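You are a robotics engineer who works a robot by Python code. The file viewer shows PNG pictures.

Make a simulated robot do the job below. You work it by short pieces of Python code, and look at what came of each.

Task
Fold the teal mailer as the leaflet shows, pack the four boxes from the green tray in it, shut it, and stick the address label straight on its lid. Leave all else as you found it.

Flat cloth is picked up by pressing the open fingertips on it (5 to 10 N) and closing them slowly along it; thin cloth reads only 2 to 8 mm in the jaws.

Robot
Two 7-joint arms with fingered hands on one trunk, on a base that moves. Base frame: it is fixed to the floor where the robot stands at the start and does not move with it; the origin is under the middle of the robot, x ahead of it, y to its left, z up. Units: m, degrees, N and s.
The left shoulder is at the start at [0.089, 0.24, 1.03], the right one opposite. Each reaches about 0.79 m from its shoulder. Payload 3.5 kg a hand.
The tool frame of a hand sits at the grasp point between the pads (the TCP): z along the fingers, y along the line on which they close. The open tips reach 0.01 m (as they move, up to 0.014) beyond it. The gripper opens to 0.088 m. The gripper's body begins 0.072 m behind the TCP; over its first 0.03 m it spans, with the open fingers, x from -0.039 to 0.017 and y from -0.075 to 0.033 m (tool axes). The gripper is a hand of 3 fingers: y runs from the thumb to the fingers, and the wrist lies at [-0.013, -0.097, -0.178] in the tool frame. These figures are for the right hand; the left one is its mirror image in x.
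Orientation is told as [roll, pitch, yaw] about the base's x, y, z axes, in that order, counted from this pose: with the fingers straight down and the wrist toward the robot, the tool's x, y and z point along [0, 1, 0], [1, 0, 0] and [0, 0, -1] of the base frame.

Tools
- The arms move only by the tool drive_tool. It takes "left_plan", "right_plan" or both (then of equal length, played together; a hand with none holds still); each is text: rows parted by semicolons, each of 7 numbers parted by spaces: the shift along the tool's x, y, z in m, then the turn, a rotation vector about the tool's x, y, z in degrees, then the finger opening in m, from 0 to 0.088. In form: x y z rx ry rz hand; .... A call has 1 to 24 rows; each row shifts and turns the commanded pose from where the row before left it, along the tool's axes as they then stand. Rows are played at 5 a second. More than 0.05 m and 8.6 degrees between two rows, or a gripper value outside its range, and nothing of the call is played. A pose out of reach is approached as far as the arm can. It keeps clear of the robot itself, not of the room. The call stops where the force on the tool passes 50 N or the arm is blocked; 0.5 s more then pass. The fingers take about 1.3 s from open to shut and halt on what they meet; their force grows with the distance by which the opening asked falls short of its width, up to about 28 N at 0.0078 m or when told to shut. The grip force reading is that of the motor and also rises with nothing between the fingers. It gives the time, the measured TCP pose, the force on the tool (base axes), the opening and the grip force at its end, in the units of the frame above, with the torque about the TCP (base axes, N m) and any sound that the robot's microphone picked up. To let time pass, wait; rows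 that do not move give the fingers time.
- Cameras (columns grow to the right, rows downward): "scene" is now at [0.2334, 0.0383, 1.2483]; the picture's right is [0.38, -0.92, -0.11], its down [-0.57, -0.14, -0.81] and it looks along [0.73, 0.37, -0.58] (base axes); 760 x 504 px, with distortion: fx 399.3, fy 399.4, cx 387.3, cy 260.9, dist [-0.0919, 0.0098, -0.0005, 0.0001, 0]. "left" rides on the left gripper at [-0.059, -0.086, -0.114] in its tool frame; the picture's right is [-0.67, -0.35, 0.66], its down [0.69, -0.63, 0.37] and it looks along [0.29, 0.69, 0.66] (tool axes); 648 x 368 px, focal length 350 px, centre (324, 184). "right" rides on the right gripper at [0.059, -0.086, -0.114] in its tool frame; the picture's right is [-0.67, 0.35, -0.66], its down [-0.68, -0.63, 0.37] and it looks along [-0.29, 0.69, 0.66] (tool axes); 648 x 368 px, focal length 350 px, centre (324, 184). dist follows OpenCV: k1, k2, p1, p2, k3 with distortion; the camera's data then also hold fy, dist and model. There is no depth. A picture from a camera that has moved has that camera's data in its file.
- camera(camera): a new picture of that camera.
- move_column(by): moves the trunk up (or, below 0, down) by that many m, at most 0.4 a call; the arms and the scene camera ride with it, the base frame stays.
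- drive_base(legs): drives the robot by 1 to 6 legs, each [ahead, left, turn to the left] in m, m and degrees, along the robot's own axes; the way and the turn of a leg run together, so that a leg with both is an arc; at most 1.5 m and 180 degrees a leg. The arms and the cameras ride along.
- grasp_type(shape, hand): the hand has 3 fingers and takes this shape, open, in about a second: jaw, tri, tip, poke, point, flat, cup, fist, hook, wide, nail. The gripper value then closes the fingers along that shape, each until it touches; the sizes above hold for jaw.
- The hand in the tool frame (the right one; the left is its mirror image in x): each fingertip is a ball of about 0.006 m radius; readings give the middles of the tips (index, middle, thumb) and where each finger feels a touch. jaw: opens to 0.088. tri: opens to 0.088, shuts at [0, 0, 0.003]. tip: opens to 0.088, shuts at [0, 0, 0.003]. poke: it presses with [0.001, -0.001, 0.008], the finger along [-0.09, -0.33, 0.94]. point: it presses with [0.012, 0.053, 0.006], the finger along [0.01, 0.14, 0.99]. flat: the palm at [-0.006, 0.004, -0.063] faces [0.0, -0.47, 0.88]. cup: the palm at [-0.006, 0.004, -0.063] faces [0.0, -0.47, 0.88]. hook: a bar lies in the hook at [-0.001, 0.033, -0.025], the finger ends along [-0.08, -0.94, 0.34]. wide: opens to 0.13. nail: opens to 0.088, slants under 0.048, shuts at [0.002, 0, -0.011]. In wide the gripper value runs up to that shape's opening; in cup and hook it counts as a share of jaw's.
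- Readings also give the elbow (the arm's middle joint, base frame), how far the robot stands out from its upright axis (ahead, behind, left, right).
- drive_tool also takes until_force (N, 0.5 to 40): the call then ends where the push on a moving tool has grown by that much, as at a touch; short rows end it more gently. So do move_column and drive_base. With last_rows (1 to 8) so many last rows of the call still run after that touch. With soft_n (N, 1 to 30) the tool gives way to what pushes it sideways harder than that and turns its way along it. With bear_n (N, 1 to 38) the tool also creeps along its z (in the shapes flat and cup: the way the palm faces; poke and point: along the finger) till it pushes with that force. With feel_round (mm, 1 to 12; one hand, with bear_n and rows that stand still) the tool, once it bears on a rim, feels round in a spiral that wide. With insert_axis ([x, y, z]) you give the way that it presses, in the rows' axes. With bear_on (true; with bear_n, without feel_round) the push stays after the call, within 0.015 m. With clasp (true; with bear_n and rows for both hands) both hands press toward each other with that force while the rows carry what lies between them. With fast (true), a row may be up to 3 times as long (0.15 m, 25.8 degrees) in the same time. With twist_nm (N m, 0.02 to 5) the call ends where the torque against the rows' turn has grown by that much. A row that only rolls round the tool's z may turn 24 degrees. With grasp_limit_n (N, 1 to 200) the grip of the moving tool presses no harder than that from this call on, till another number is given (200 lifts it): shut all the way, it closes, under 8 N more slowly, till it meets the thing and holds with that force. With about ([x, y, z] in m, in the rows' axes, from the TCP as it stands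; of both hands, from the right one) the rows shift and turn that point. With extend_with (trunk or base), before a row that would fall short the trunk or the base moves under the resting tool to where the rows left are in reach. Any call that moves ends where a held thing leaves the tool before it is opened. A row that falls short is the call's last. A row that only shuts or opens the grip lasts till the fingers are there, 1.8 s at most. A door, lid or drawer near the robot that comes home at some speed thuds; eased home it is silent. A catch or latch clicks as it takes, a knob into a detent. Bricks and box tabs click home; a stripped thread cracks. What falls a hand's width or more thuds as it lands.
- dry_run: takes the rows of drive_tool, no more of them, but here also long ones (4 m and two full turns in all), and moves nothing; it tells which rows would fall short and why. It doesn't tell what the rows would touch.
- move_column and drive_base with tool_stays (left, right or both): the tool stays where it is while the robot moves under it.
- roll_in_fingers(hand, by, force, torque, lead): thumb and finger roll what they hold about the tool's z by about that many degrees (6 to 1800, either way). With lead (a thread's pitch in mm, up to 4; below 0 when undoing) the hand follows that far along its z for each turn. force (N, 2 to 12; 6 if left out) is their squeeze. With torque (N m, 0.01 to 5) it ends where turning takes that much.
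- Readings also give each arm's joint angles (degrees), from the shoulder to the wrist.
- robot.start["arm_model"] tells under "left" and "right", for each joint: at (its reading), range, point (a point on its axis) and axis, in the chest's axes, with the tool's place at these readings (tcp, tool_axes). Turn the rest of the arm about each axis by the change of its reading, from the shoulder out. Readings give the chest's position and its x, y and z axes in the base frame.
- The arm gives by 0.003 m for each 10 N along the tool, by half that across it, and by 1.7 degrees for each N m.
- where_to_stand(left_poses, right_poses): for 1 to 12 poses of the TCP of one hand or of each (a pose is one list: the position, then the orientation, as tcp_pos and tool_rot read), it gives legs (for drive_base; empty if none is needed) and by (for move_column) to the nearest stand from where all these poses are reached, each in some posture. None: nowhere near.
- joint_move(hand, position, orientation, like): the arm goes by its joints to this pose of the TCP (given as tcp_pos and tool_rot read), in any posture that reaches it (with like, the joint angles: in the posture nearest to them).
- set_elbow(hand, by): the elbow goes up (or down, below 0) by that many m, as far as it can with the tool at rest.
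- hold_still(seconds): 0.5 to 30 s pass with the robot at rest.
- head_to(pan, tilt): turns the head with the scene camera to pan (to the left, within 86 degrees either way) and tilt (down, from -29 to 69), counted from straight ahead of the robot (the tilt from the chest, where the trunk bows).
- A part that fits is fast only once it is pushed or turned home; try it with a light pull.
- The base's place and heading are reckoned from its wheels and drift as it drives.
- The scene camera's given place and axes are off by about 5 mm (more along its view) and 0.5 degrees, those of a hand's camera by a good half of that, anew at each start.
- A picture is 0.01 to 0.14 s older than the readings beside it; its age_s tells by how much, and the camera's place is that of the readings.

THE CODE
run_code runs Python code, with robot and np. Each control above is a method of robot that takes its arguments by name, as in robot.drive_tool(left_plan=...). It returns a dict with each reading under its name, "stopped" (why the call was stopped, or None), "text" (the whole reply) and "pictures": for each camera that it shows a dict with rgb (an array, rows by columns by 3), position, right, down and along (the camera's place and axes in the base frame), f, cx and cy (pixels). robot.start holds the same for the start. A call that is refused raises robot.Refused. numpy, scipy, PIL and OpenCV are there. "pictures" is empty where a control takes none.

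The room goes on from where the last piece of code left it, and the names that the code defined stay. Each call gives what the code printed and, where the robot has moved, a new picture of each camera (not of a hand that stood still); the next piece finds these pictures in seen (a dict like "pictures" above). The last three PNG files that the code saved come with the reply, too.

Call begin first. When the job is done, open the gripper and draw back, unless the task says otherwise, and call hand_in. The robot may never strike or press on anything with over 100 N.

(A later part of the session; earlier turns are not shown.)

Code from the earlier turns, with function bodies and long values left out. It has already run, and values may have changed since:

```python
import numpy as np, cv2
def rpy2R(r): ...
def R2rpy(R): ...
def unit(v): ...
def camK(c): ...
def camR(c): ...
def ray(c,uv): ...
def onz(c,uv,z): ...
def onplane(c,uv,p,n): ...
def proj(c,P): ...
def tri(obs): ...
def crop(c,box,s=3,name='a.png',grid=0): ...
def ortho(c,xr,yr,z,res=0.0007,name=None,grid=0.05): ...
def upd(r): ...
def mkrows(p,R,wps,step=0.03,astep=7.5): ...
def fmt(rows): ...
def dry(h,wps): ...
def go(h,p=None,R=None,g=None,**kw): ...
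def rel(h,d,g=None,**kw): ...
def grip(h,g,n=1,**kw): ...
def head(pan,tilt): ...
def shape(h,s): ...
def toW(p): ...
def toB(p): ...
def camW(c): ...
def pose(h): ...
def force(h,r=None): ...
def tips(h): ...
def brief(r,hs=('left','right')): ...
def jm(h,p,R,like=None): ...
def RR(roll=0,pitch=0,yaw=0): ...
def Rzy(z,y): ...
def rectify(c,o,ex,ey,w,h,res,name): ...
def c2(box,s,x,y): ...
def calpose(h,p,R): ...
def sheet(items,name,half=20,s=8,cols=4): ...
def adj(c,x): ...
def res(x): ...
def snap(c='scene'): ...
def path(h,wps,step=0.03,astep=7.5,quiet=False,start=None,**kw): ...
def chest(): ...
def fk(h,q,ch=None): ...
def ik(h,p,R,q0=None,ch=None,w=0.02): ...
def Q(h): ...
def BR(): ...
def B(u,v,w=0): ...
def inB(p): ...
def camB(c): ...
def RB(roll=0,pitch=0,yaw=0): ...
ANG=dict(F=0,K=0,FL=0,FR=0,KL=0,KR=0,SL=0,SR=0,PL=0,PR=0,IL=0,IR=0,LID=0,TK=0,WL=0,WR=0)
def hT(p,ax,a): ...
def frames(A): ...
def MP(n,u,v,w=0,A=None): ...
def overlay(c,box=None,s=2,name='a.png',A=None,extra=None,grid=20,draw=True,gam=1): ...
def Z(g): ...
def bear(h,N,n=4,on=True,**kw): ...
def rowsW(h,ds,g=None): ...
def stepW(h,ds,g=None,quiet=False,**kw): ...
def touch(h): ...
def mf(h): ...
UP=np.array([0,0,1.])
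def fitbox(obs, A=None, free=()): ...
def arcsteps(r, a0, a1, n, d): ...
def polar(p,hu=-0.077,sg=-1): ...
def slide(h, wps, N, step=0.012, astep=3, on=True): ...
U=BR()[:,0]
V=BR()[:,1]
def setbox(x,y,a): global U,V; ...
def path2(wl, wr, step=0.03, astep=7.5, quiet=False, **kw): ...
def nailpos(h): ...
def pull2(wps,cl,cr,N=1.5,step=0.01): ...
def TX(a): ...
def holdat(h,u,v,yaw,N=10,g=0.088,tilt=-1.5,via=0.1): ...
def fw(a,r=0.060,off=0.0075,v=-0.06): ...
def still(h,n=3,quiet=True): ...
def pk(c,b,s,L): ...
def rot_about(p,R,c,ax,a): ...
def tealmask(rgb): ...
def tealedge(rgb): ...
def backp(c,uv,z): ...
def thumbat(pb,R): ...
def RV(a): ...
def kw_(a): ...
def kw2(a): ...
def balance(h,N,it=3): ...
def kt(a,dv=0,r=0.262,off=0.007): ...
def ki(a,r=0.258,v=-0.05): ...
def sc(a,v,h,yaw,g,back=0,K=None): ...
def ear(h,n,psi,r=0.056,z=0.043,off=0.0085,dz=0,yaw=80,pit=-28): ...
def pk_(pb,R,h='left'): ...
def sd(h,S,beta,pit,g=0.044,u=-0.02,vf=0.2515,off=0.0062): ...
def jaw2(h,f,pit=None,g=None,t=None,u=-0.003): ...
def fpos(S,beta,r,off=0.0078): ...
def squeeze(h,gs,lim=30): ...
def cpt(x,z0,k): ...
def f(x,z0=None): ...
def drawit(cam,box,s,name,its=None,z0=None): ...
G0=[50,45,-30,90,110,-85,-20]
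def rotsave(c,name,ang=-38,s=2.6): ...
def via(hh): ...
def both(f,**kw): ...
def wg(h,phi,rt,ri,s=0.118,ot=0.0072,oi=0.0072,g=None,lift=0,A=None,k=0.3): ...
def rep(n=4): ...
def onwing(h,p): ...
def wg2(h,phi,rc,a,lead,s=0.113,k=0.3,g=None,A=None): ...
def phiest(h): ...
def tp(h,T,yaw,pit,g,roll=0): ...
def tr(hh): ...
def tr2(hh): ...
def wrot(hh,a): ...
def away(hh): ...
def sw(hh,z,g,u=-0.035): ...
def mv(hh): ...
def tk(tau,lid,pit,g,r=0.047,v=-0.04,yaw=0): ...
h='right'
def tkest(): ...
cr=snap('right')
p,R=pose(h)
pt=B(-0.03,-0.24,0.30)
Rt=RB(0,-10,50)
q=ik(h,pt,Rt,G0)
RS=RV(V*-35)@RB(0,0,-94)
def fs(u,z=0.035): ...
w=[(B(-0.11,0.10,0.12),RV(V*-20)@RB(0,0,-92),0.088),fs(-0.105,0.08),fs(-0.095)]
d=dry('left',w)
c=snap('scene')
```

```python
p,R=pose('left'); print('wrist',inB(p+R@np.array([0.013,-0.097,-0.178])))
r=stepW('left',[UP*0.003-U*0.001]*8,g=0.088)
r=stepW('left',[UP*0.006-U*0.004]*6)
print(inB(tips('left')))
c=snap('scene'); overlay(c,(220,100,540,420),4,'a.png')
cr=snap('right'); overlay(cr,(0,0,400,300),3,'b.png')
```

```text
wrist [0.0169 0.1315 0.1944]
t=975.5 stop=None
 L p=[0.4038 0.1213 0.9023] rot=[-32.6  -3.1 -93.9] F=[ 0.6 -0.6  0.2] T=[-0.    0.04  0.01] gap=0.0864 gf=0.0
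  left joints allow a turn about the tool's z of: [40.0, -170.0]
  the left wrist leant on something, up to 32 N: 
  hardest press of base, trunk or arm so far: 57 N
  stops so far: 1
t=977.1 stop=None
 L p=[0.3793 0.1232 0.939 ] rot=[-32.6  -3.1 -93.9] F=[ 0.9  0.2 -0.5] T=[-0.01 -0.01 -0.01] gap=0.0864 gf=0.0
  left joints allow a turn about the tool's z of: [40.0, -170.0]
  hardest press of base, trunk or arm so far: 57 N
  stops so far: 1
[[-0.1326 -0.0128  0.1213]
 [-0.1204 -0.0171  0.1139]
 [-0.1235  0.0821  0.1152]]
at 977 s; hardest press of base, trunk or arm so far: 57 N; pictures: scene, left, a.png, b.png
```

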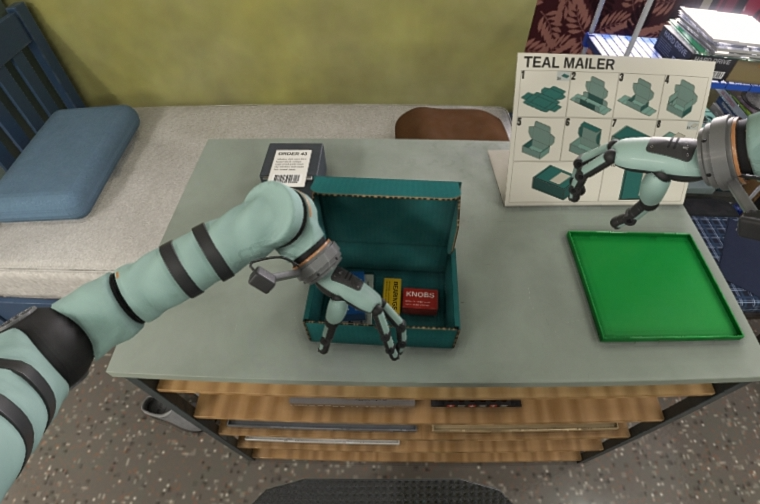

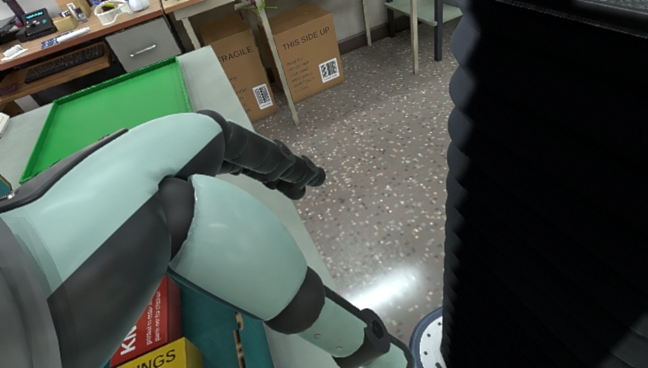

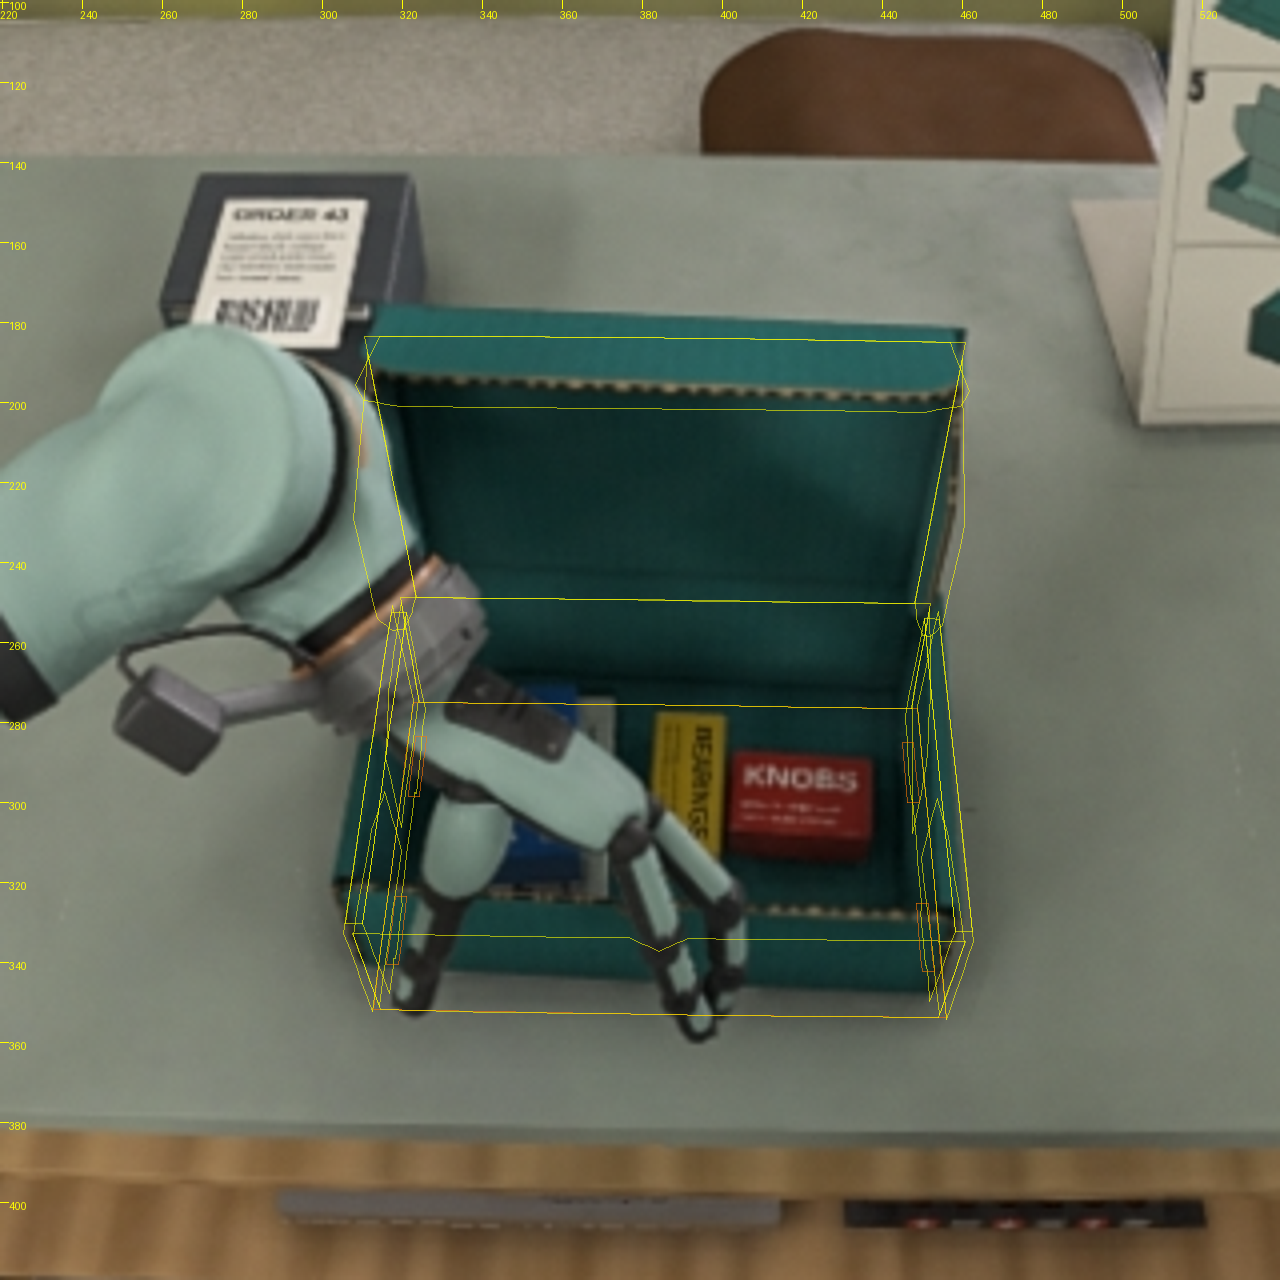

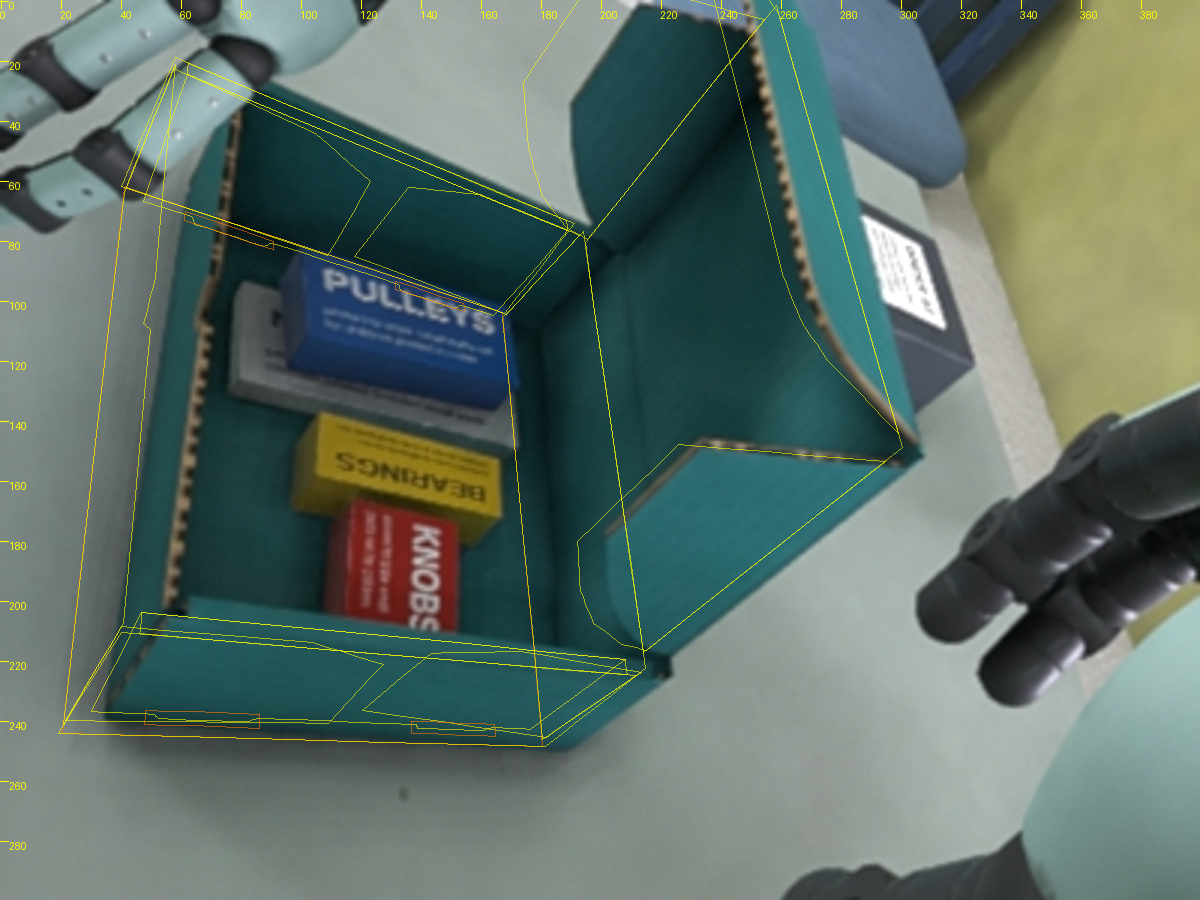

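```python
from scipy.spatial.transform import Rotation as Rot
print(RV(V*-35).round(2), RV(-35).round(2))
def RA(ax,deg): return Rot.from_rotvec(np.radians(deg)*np.asarray(ax,float)).as_matrix()
def parts(hh,p,R):
    sx=1 if hh=='right' else -1
    return dict(tcp=inB(p).round(3),wrist=inB(p+R@np.array([-0.013*sx,-0.097,-0.178])).round(3),cam=inB(p+R@np.array([0.059*sx,-0.086,-0.114])).round(3))
Rn=RA(V,-20)@RB(0,0,-90); pn=B(-0.14,0.17,0.14)
print(parts('left',pn,Rn))
w=[(pose('left')[0]-U*0.01+V*0.04+UP*0.01,RA(V,20)@RB(0,0,-90),0.088),(pn,Rn,0.088)]
print(parts('left',*w[0][:2]),dry('left',w))
if inB(pn+Rn@np.array([0.013,-0.097,-0.178]))[0]<-0.15:
    r=path('left',w,step=0.02); print(Q('left'))
c=snap('scene'); overlay(c,(220,100,540,420),4,'a.png',draw=False,gam=0.75)
```

```text
[[ 0.82  0.    0.57]
 [ 0.    1.   -0.  ]
 [-0.57  0.    0.82]] [[ 0.82  0.    0.57]
 [ 0.    1.   -0.01]
 [-0.57  0.01  0.82]]
{'tcp': array([-0.14,  0.17,  0.14]), 'wrist': array([-0.19 ,  0.269,  0.31 ]), 'cam': array([-0.235,  0.256,  0.225])}
{'tcp': array([-0.135,  0.072,  0.129]), 'wrist': array([-0.063,  0.172,  0.291]), 'cam': array([-0.153,  0.159,  0.256])} every row is in reach
left fingertips at the last pose, as now bent (base frame): [[0.352, 0.215, 0.955], [0.366, 0.217, 0.96], [0.323, 0.307, 0.957]]
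t=979.4 stop=None
 L p=[0.3667 0.26   0.9591] rot=[ 20.2  -0.9 -91. ] F=[ 0.1 -0.1 -1.2] T=[-0.   -0.03 -0.02] gap=0.0864 gf=0.1
  left joints allow a turn about the tool's z of: [220.0, -30.0]
  hardest press of base, trunk or arm so far: 57 N
  stops so far: 1
[ 10.8  58.  -23.  137.9  87.5 -73.9 -22.6]
at 979 s; hardest press of base, trunk or arm so far: 57 N; pictures: scene, left, a.png
```

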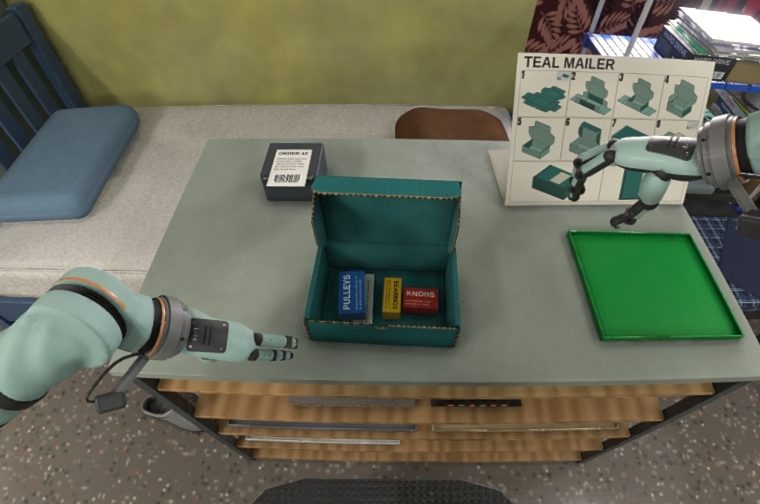

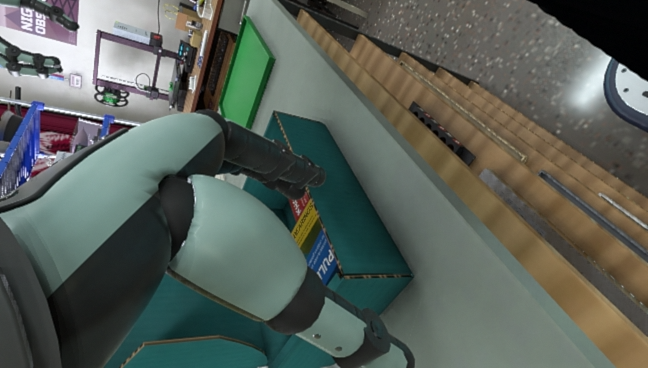

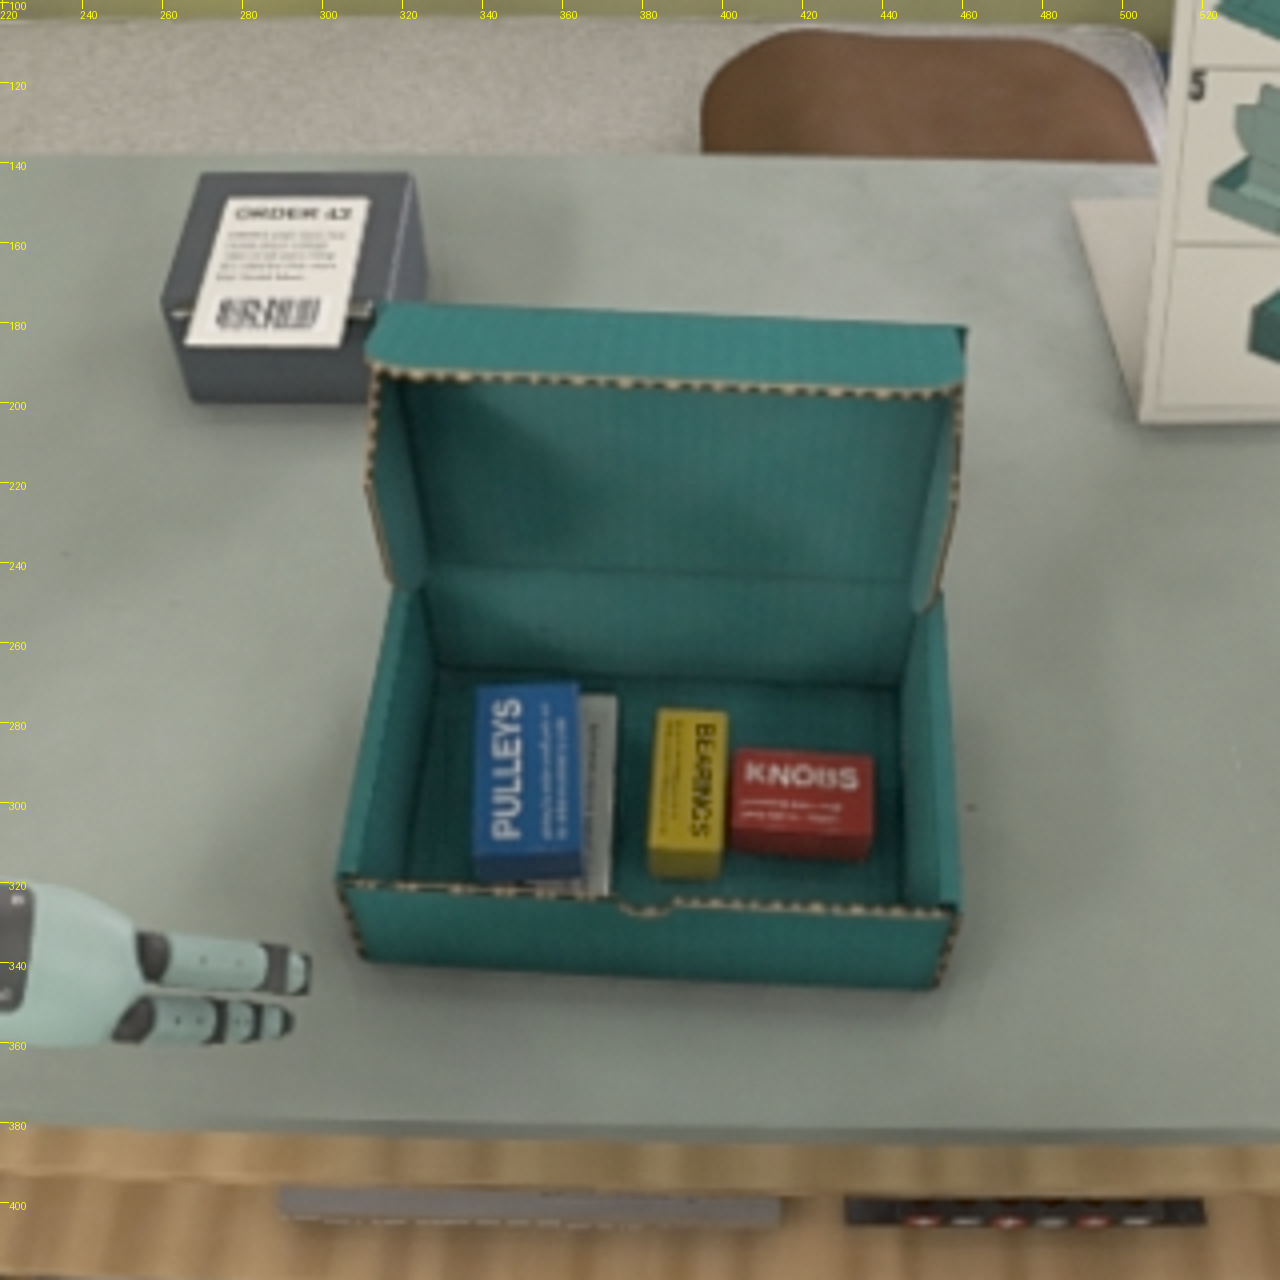

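```python
setbox(0.517,0.092,-2.6)
fitbox(pk(c,(220,100),4,[('B',-0.077,0.1175,362,962),('B',-0.077,-0.1175,939,990),('SL',-0.078,0.189,338,881),('SR',-0.078,-0.189,962,911),('LID',0.299,-0.1075,967,328),('LID',0.299,0.1075,377,300),('TK',0.364,0.084,415,375),('TK',0.364,-0.084,910,394),('WL',0.27,0.169,367,488),('WR',0.27,-0.169,955,513),('WL',0.213,0.169,381,568),('WR',0.213,-0.169,937,594)]),free=('LID','TK','WL','WR'))
overlay(c,(220,100,540,420),4,'a.png')
def AL(theta,tau=None,K=None):
    K=(86+4*min(1,(90-theta)/25)) if K is None else K
    return {'K':K,'LID':180-theta-K,'TK':ANG['TK'] if tau is None else tau}
def lidf(theta,s,pit,g,v=0.0,off=0.0075):
    F=MP('LID',0.149+s,v,-off,AL(theta)); R=RB(0,pit,0)
    return (F-R@np.array([-0.002,g/2+0.006,0.003]),R,g)
C1=[lidf(90,0.185,0,0.088,off=0.02),lidf(90,0.132,0,0.088,off=0.014),lidf(80,0.132,0,0.088),lidf(70,0.130,0,0.088),lidf(60,0.126,-2,0.088),lidf(48,0.120,-5,0.088)]
q=G0
for w,t in zip(C1,(90,90,80,70,60,48)):
    o=ik('right',w[0],w[1],q); q=o[0]
    tipw=MP('TK',0.364,0,0,AL(t)); print(parts('right',*w[:2]),'tuck tip in tool',(w[1].T@(tipw-w[0])).round(3),o[:3])
RS=RA(V,-35)@RB(0,0,-94)
def fs(u,z=0.035): return (B(u,0.03,z)-RS@np.array([0.004,0,0.002]),RS,0.088)
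print(parts('left',*fs(-0.087)[:2]))
```

```text
box {'c': array([0.5198, 0.0914]), 'a': np.float64(-2.8518620122906286)} {'LID': 5.3, 'TK': 68.7, 'WL': 90.7, 'WR': 93.0} res [ 1.8 -0.6 -1.6 -0.3  0.6 -0.3 -0.9 -0.1  0.3 -0.9  0.1  0.4 -2.   0.   1.9  0.3 -1.1 -1.8  0.4 -1.9  1.1  2.8 -0.5  2.3]
{'tcp': array([0.052, 0.001, 0.26 ]), 'wrist': array([-0.047, -0.014,  0.437]), 'cam': array([-0.036,  0.059,  0.373])} tuck tip in tool [-0.001 -0.031  0.013] (array([  67.,   18.,  -42.,   95.,   74., -130.,  109.]), 0.0, 0.0)
{'tcp': array([0.046, 0.001, 0.207]), 'wrist': array([-0.053, -0.014,  0.384]), 'cam': array([-0.042,  0.059,  0.32 ])} tuck tip in tool [-0.001 -0.024 -0.04 ] (array([  62.,   19.,  -47.,   95.,   66., -122.,  106.]), 0.0, 0.0)
{'tcp': array([0.014, 0.001, 0.207]), 'wrist': array([-0.085, -0.014,  0.383]), 'cam': array([-0.074,  0.059,  0.32 ])} tuck tip in tool [-0.001 -0.024 -0.027] (array([  59.,   19.,  -48.,  102.,   69., -130.,  114.]), 0.0, 0.0)
{'tcp': array([-0.009,  0.001,  0.2  ]), 'wrist': array([-0.108, -0.014,  0.377]), 'cam': array([-0.098,  0.059,  0.313])} tuck tip in tool [-0.001 -0.029 -0.016] (array([  57.,   18.,  -49.,  107.,   71., -135.,  119.]), 0.0, 0.0)
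{'tcp': array([-0.03 ,  0.001,  0.187]), 'wrist': array([-0.135, -0.014,  0.36 ]), 'cam': array([-0.122,  0.059,  0.296])} tuck tip in tool [-0.001 -0.032 -0.008] (array([  54.,   18.,  -51.,  111.,   68., -137.,  123.]), 0.0, 0.0)
{'tcp': array([-0.048,  0.001,  0.165]), 'wrist': array([-0.162, -0.014,  0.333]), 'cam': array([-0.146,  0.059,  0.27 ])} tuck tip in tool [-0.    -0.037  0.   ] (array([  51.,   19.,  -56.,  115.,   62., -136.,  125.]), 0.0, 0.0)
{'tcp': array([-0.091,  0.03 ,  0.034]), 'wrist': array([-0.178,  0.128,  0.19 ]), 'cam': array([-0.201,  0.12 ,  0.096])}
at 979 s; hardest press of base, trunk or arm so far: 57 N; pictures: a.png
```

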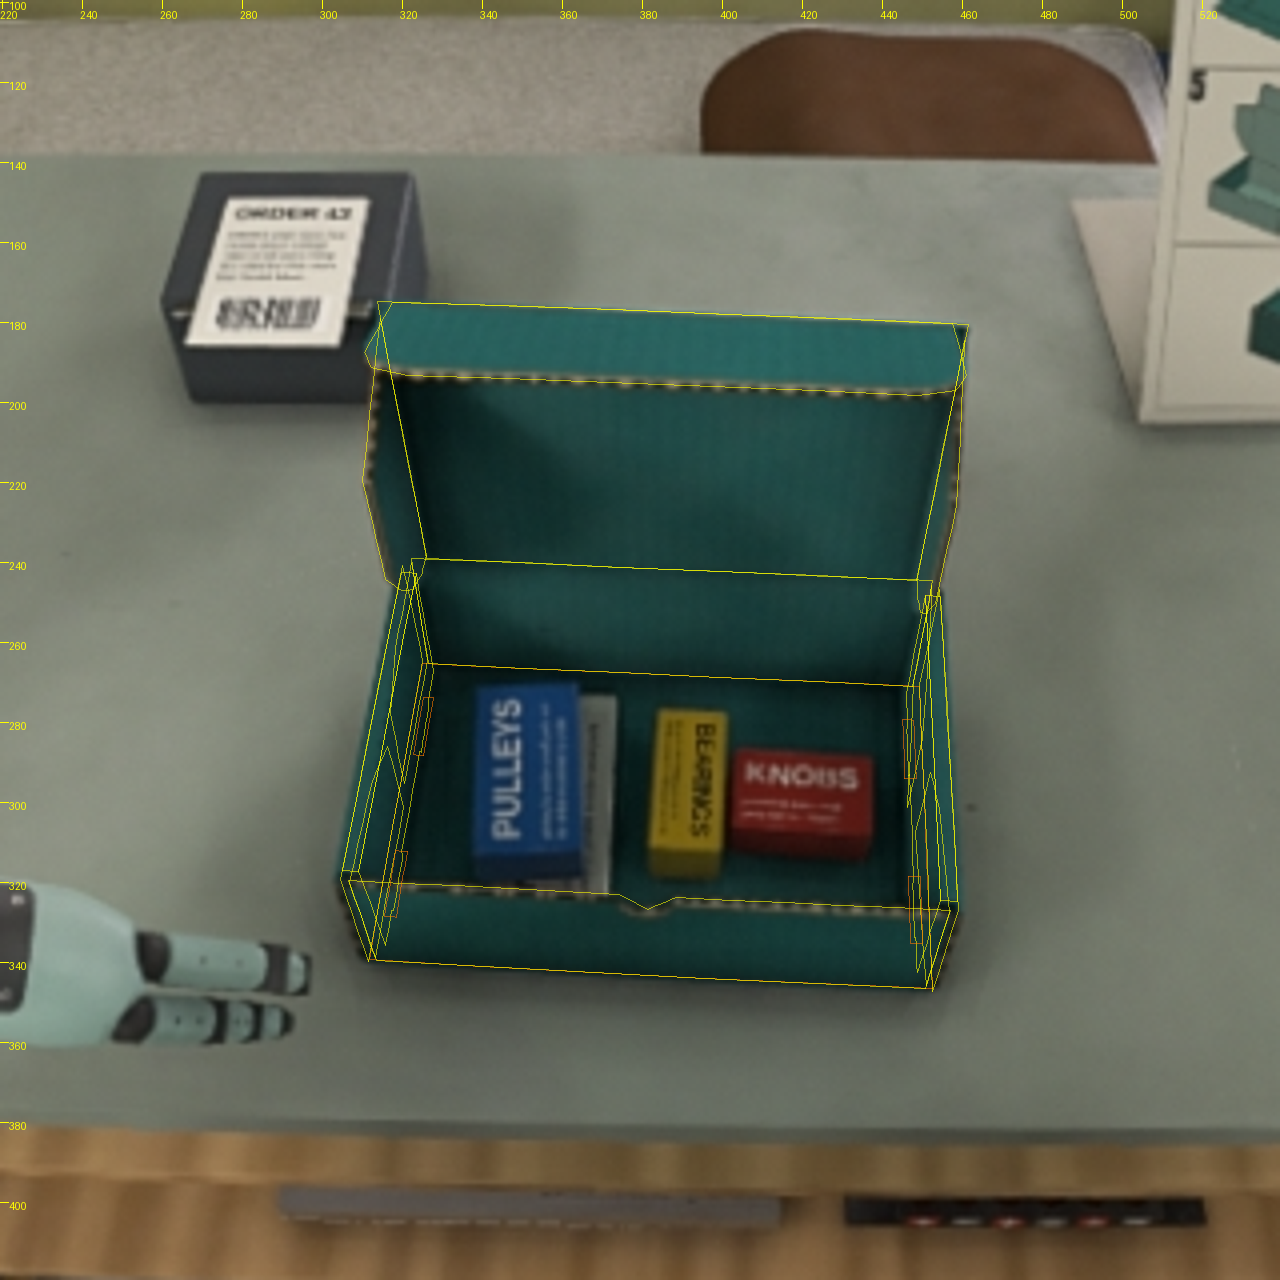

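```python
w=[(B(-0.125,0.05,0.09),RS,0.088),fs(-0.105),fs(-0.090)]
d=dry('left',w); print(d)
r=path('left',w[:2],step=0.02); print(Q('left'))
r=path('left',w[2:],step=0.005,until_force=2); print(inB(tips('left')))
pre=[(B(0.03,-0.12,0.30),RB(0,-5,25),0.088),(C1[0][0]+UP*0.03,C1[0][1],0.088),C1[0]]
d=dry('right',pre+C1[1:]); print(d)
if d.startswith('every'):
    r=path('right',pre,step=0.02); print(Q('right'))
    r=path('right',[C1[1]],step=0.01,until_force=2.5); print(inB(tips('right')))
c=snap('scene'); overlay(c,(220,100,540,420),4,'a.png')
```

```text
every row is in reach
left fingertips at the last pose, as now bent (base frame): [[0.452, 0.112, 0.845], [0.464, 0.112, 0.853], [0.43, 0.206, 0.853]]
t=982.1 stop=None
 L p=[0.4095 0.1277 0.8523] rot=[ 34.5   2.4 -96.5] F=[-0.1  0.  -0.4] T=[ 0.02  0.02 -0.03] gap=0.0864 gf=0.0
  left joints allow a turn about the tool's z of: [290.0, -50.0]
  hardest press of base, trunk or arm so far: 57 N
  stops so far: 1
[ 13.8  29.  -44.3 117.6  48.7 -64.6 -36.6]
t=983.4 stop=None
 L p=[0.4276 0.1265 0.8539] rot=[ 35.    1.7 -96.1] F=[-0.3 -1.4  0.3] T=[ 0.01  0.02 -0.04] gap=0.0864 gf=0.0
  left_touch: [None, [0.0115, 0.0522, 0.0099], None]
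  left joints allow a turn about the tool's z of: [290.0, -60.0]
  hardest press of base, trunk or arm so far: 57 N
  stops so far: 1
[[-0.0986 -0.0149  0.0274]
 [-0.0872 -0.0201  0.0356]
 [-0.091   0.0802  0.033 ]]
every row is in reach
right fingertips at the last pose, as now bent (base frame): [[0.525, 0.157, 0.982], [0.53, 0.143, 0.983], [0.476, 0.135, 0.979]]
t=987.8 stop=None
 R p=[0.577  0.086  1.0792] rot=[-0.8 -0.1 -2.6] F=[ 0.   0.1 -0.7] T=[0.01 0.01 0.  ] gap=0.0852 gf=0.0
  right joints allow a turn about the tool's z of: [80.0, -140.0]
  hardest press of base, trunk or arm so far: 57 N
  stops so far: 1
[  79.6   28.8  -60.5   94.3   82.4 -114.7  114.4]
t=990.4 stop=None
 R p=[0.5646 0.0917 1.0273] rot=[ 0.2 -0.1 -3.2] F=[-0.2  0.5  1.1] T=[ 0.02 -0.01 -0.02] gap=0.0852 gf=0.0
  right_touch: [[0.0053, 0.0355, -0.0143], None, [0.003, -0.0275, -0.0383]]
  right joints allow a turn about the tool's z of: [40.0, -150.0]
  hardest press of base, trunk or arm so far: 57 N
  stops so far: 1
[[ 0.0922  0.0087  0.2048]
 [ 0.0951 -0.0067  0.2043]
 [-0.0058  0.0014  0.2047]]
at 990 s; hardest press of base, trunk or arm so far: 57 N; pictures: scene, right, left, a.png
```

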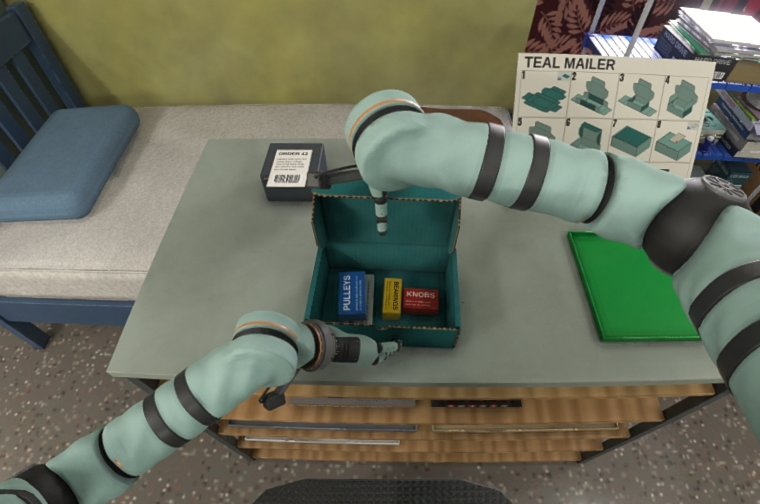

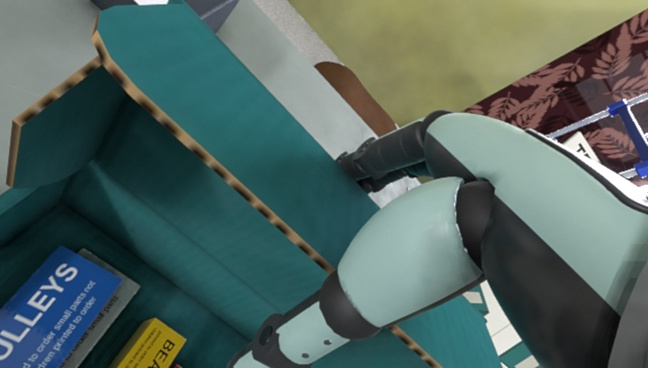

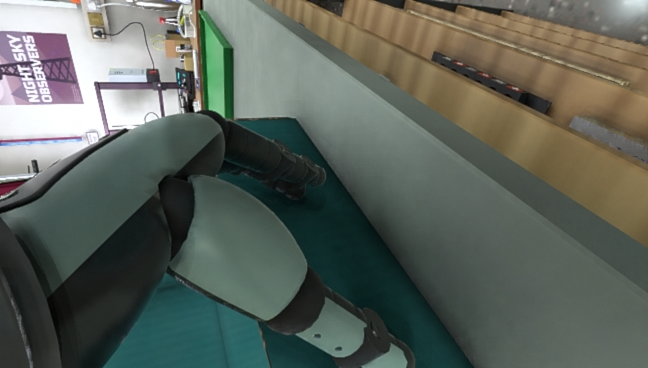

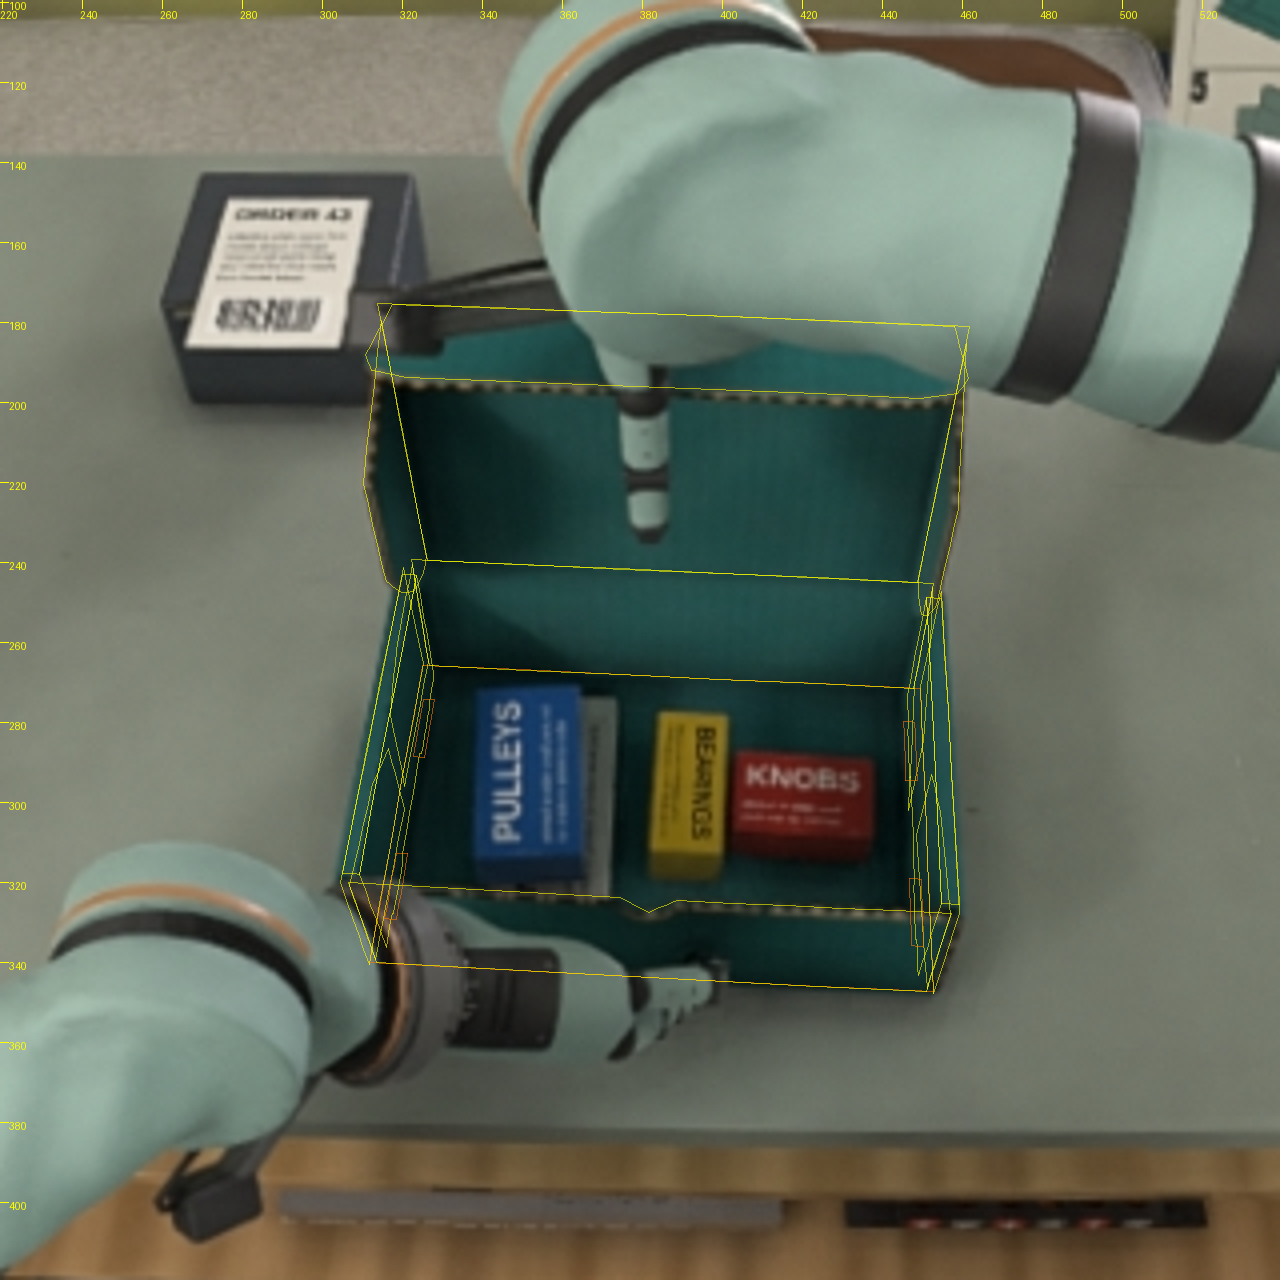

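```python
h='right'
for w,t in zip(C1[2:],(80,70,60,48)):
    r=path(h,[w],step=0.006,astep=4,until_force=5,quiet=True); st=r['stopped']
    r=still(h,4); print(t,mf(h),mf('left'),[None if x is None else x.round(4).tolist() for x in (touch(h) or [])],st)
    if st: break
c=snap('scene'); overlay(c,(220,100,540,420),4,'a.png',A=AL(t))
cr=snap('right'); overlay(cr,(0,0,648,368),2,'b.png',A=AL(t))
```

```text
80 [0.63 0.18 0.27] [-0.95  0.    0.1 ] [[0.05, 0.0095, 0.2188], None, None] None
70 [ 1.05 -0.3   0.22] [-1.11  0.51  0.3 ] [[0.0307, 0.0088, 0.1955], None, None] None
60 [1.35 0.76 0.9 ] [-1.48 -0.18  0.12] [[0.007, 0.0043, 0.1821], None, None] None
48 [ 0.5  -0.06  1.72] [-1.54 -0.37 -0.16] [[-0.0104, 0.0068, 0.1622], None, None] None
at 1001 s; hardest press of base, trunk or arm so far: 57 N; pictures: scene, right, a.png, b.png
```

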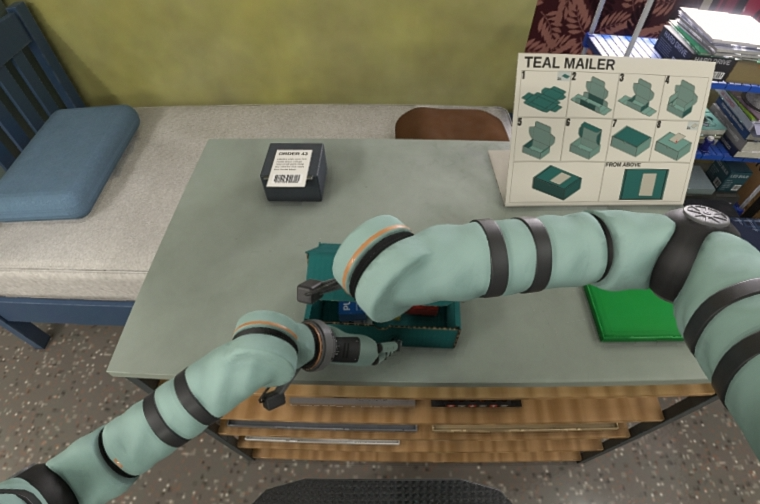

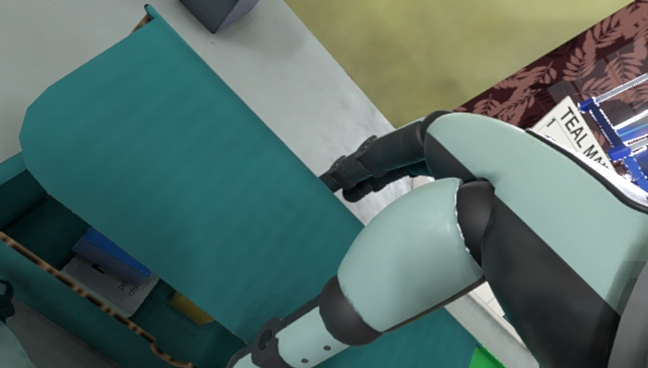

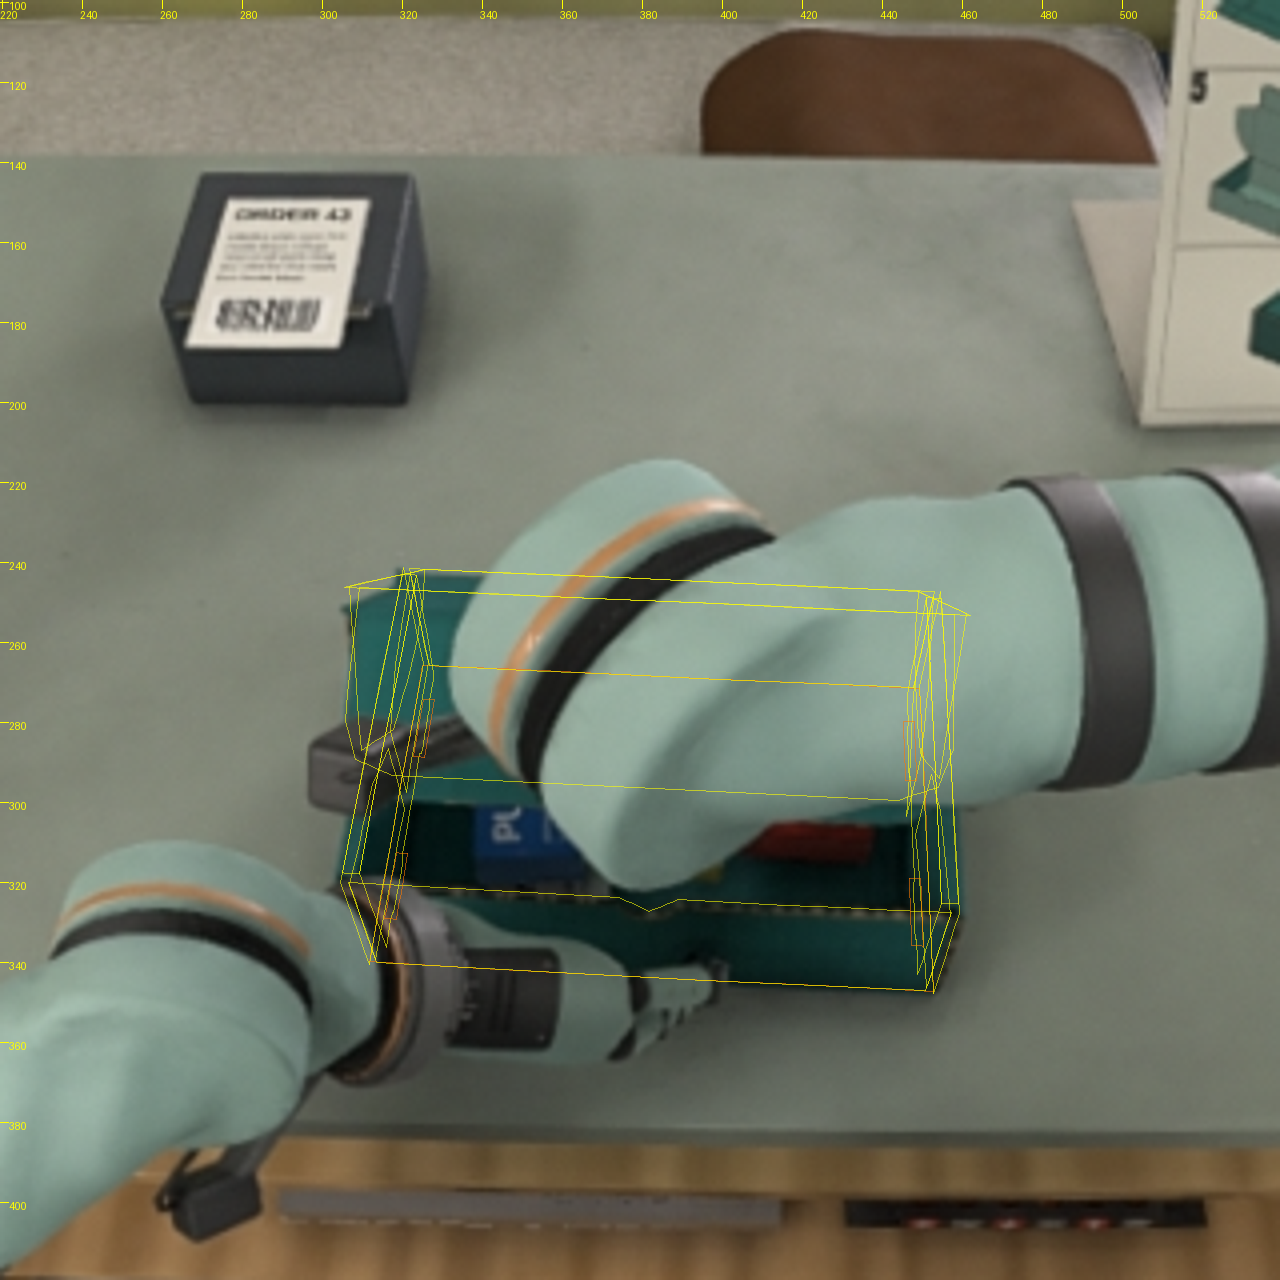

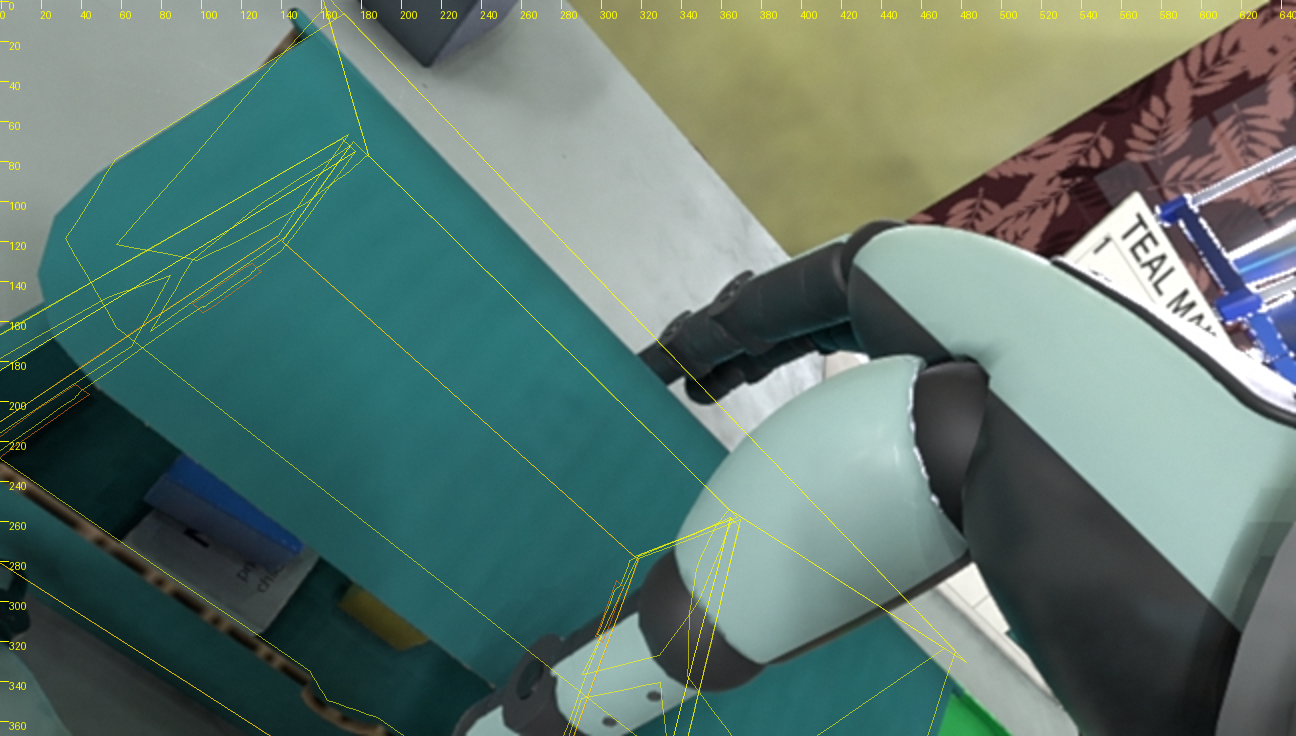

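```python
w=[fs(-0.11,0.04),(B(-0.13,0.12,0.07),RA(V,-25)@RB(0,0,-92),0.088),(B(-0.08,0.22,0.11),RB(0,0,-90),0.088),(B(0.0,0.215,0.12),RB(0,0,-90),0.088)]
for x in w: print(parts('left',*x[:2]))
d=dry('left',w); print(d)
if d.startswith('every'):
    r=path('left',w,step=0.02); print(Q('left'))
r=rep()
cl=snap('left'); overlay(cl,(0,0,648,368),2,'a.png',A=AL(45))
ch=chest(); ch2=(ch[0]+np.array([0.025,0,-0.08]),)+tuple(ch[1:])
RK=RA(V,8)@RB(0,0,-93)
def bs(u,z=0.025,v=0.02): return (B(u,v,z)-RK@np.array([-0.0025,0,0.002]),RK,0.088)
print(parts('left',*bs(0.088)[:2]),ik('left',*bs(0.088)[:2],G0,ch2))
print(Q('right'),ik('right',*pose('right'),Q('right'),ch2))
```

```text
{'tcp': array([-0.114,  0.03 ,  0.039]), 'wrist': array([-0.201,  0.128,  0.195]), 'cam': array([-0.224,  0.12 ,  0.101])}
{'tcp': array([-0.13,  0.12,  0.07]), 'wrist': array([-0.191,  0.219,  0.237]), 'cam': array([-0.23 ,  0.208,  0.148])}
{'tcp': array([-0.08,  0.22,  0.11]), 'wrist': array([-0.069,  0.319,  0.287]), 'cam': array([-0.141,  0.306,  0.223])}
{'tcp': array([0.   , 0.215, 0.12 ]), 'wrist': array([0.011, 0.314, 0.297]), 'cam': array([-0.061,  0.301,  0.233])}
every row is in reach
left fingertips at the last pose, as now bent (base frame): [[0.488, 0.314, 0.942], [0.502, 0.315, 0.942], [0.461, 0.407, 0.945]]
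t=1005.4 stop=None
 L p=[0.5313 0.3073 0.9474] rot=[  0.2   0.8 -92.1] F=[0.4 0.9 0.6] T=[ 0.01 -0.01 -0.03] gap=0.0868 gf=0.1
  right_touch: [[0.0047, 0.0365, 0.0069], None, None]
  left joints allow a turn about the tool's z of: [200.0, -140.0]
  hardest press of base, trunk or arm so far: 57 N
  stops so far: 1
[ 45.7  50.4 -37.9  83.8 123.3 -92.  -36.8]
left F [-0.01 -0.02 -0.04] gap 0.0868 0.088 gf 0.1 tips [[-0.0019, 0.1685, 0.1221], [0.0003, 0.264, 0.1245]] touch []
right F [0.89 0.06 0.74] gap 0.0849 0.088 gf 0.0 tips [[-0.0076, 0.009, 0.1657], [-0.0976, 0.0014, 0.1597]] touch [[-0.0106, 0.0088, 0.1624], None, None]
{'tcp': array([0.091, 0.02 , 0.027]), 'wrist': array([0.132, 0.119, 0.199]), 'cam': array([0.051, 0.109, 0.146])} (array([ 66.,  12., -37.,  39., 113., -97., -39.]), 0.0, 0.0, array([0.39, 0.32, 1.05]))
[  69.8   27.4  -73.6  115.4   72.7 -125.1  141.1] (array([  84.,   31.,  -73.,  123.,   92., -132.,  152.]), 0.0, 0.0, array([ 0.42, -0.19,  1.15]))
at 1007 s; hardest press of base, trunk or arm so far: 57 N; pictures: scene, left, a.png
```

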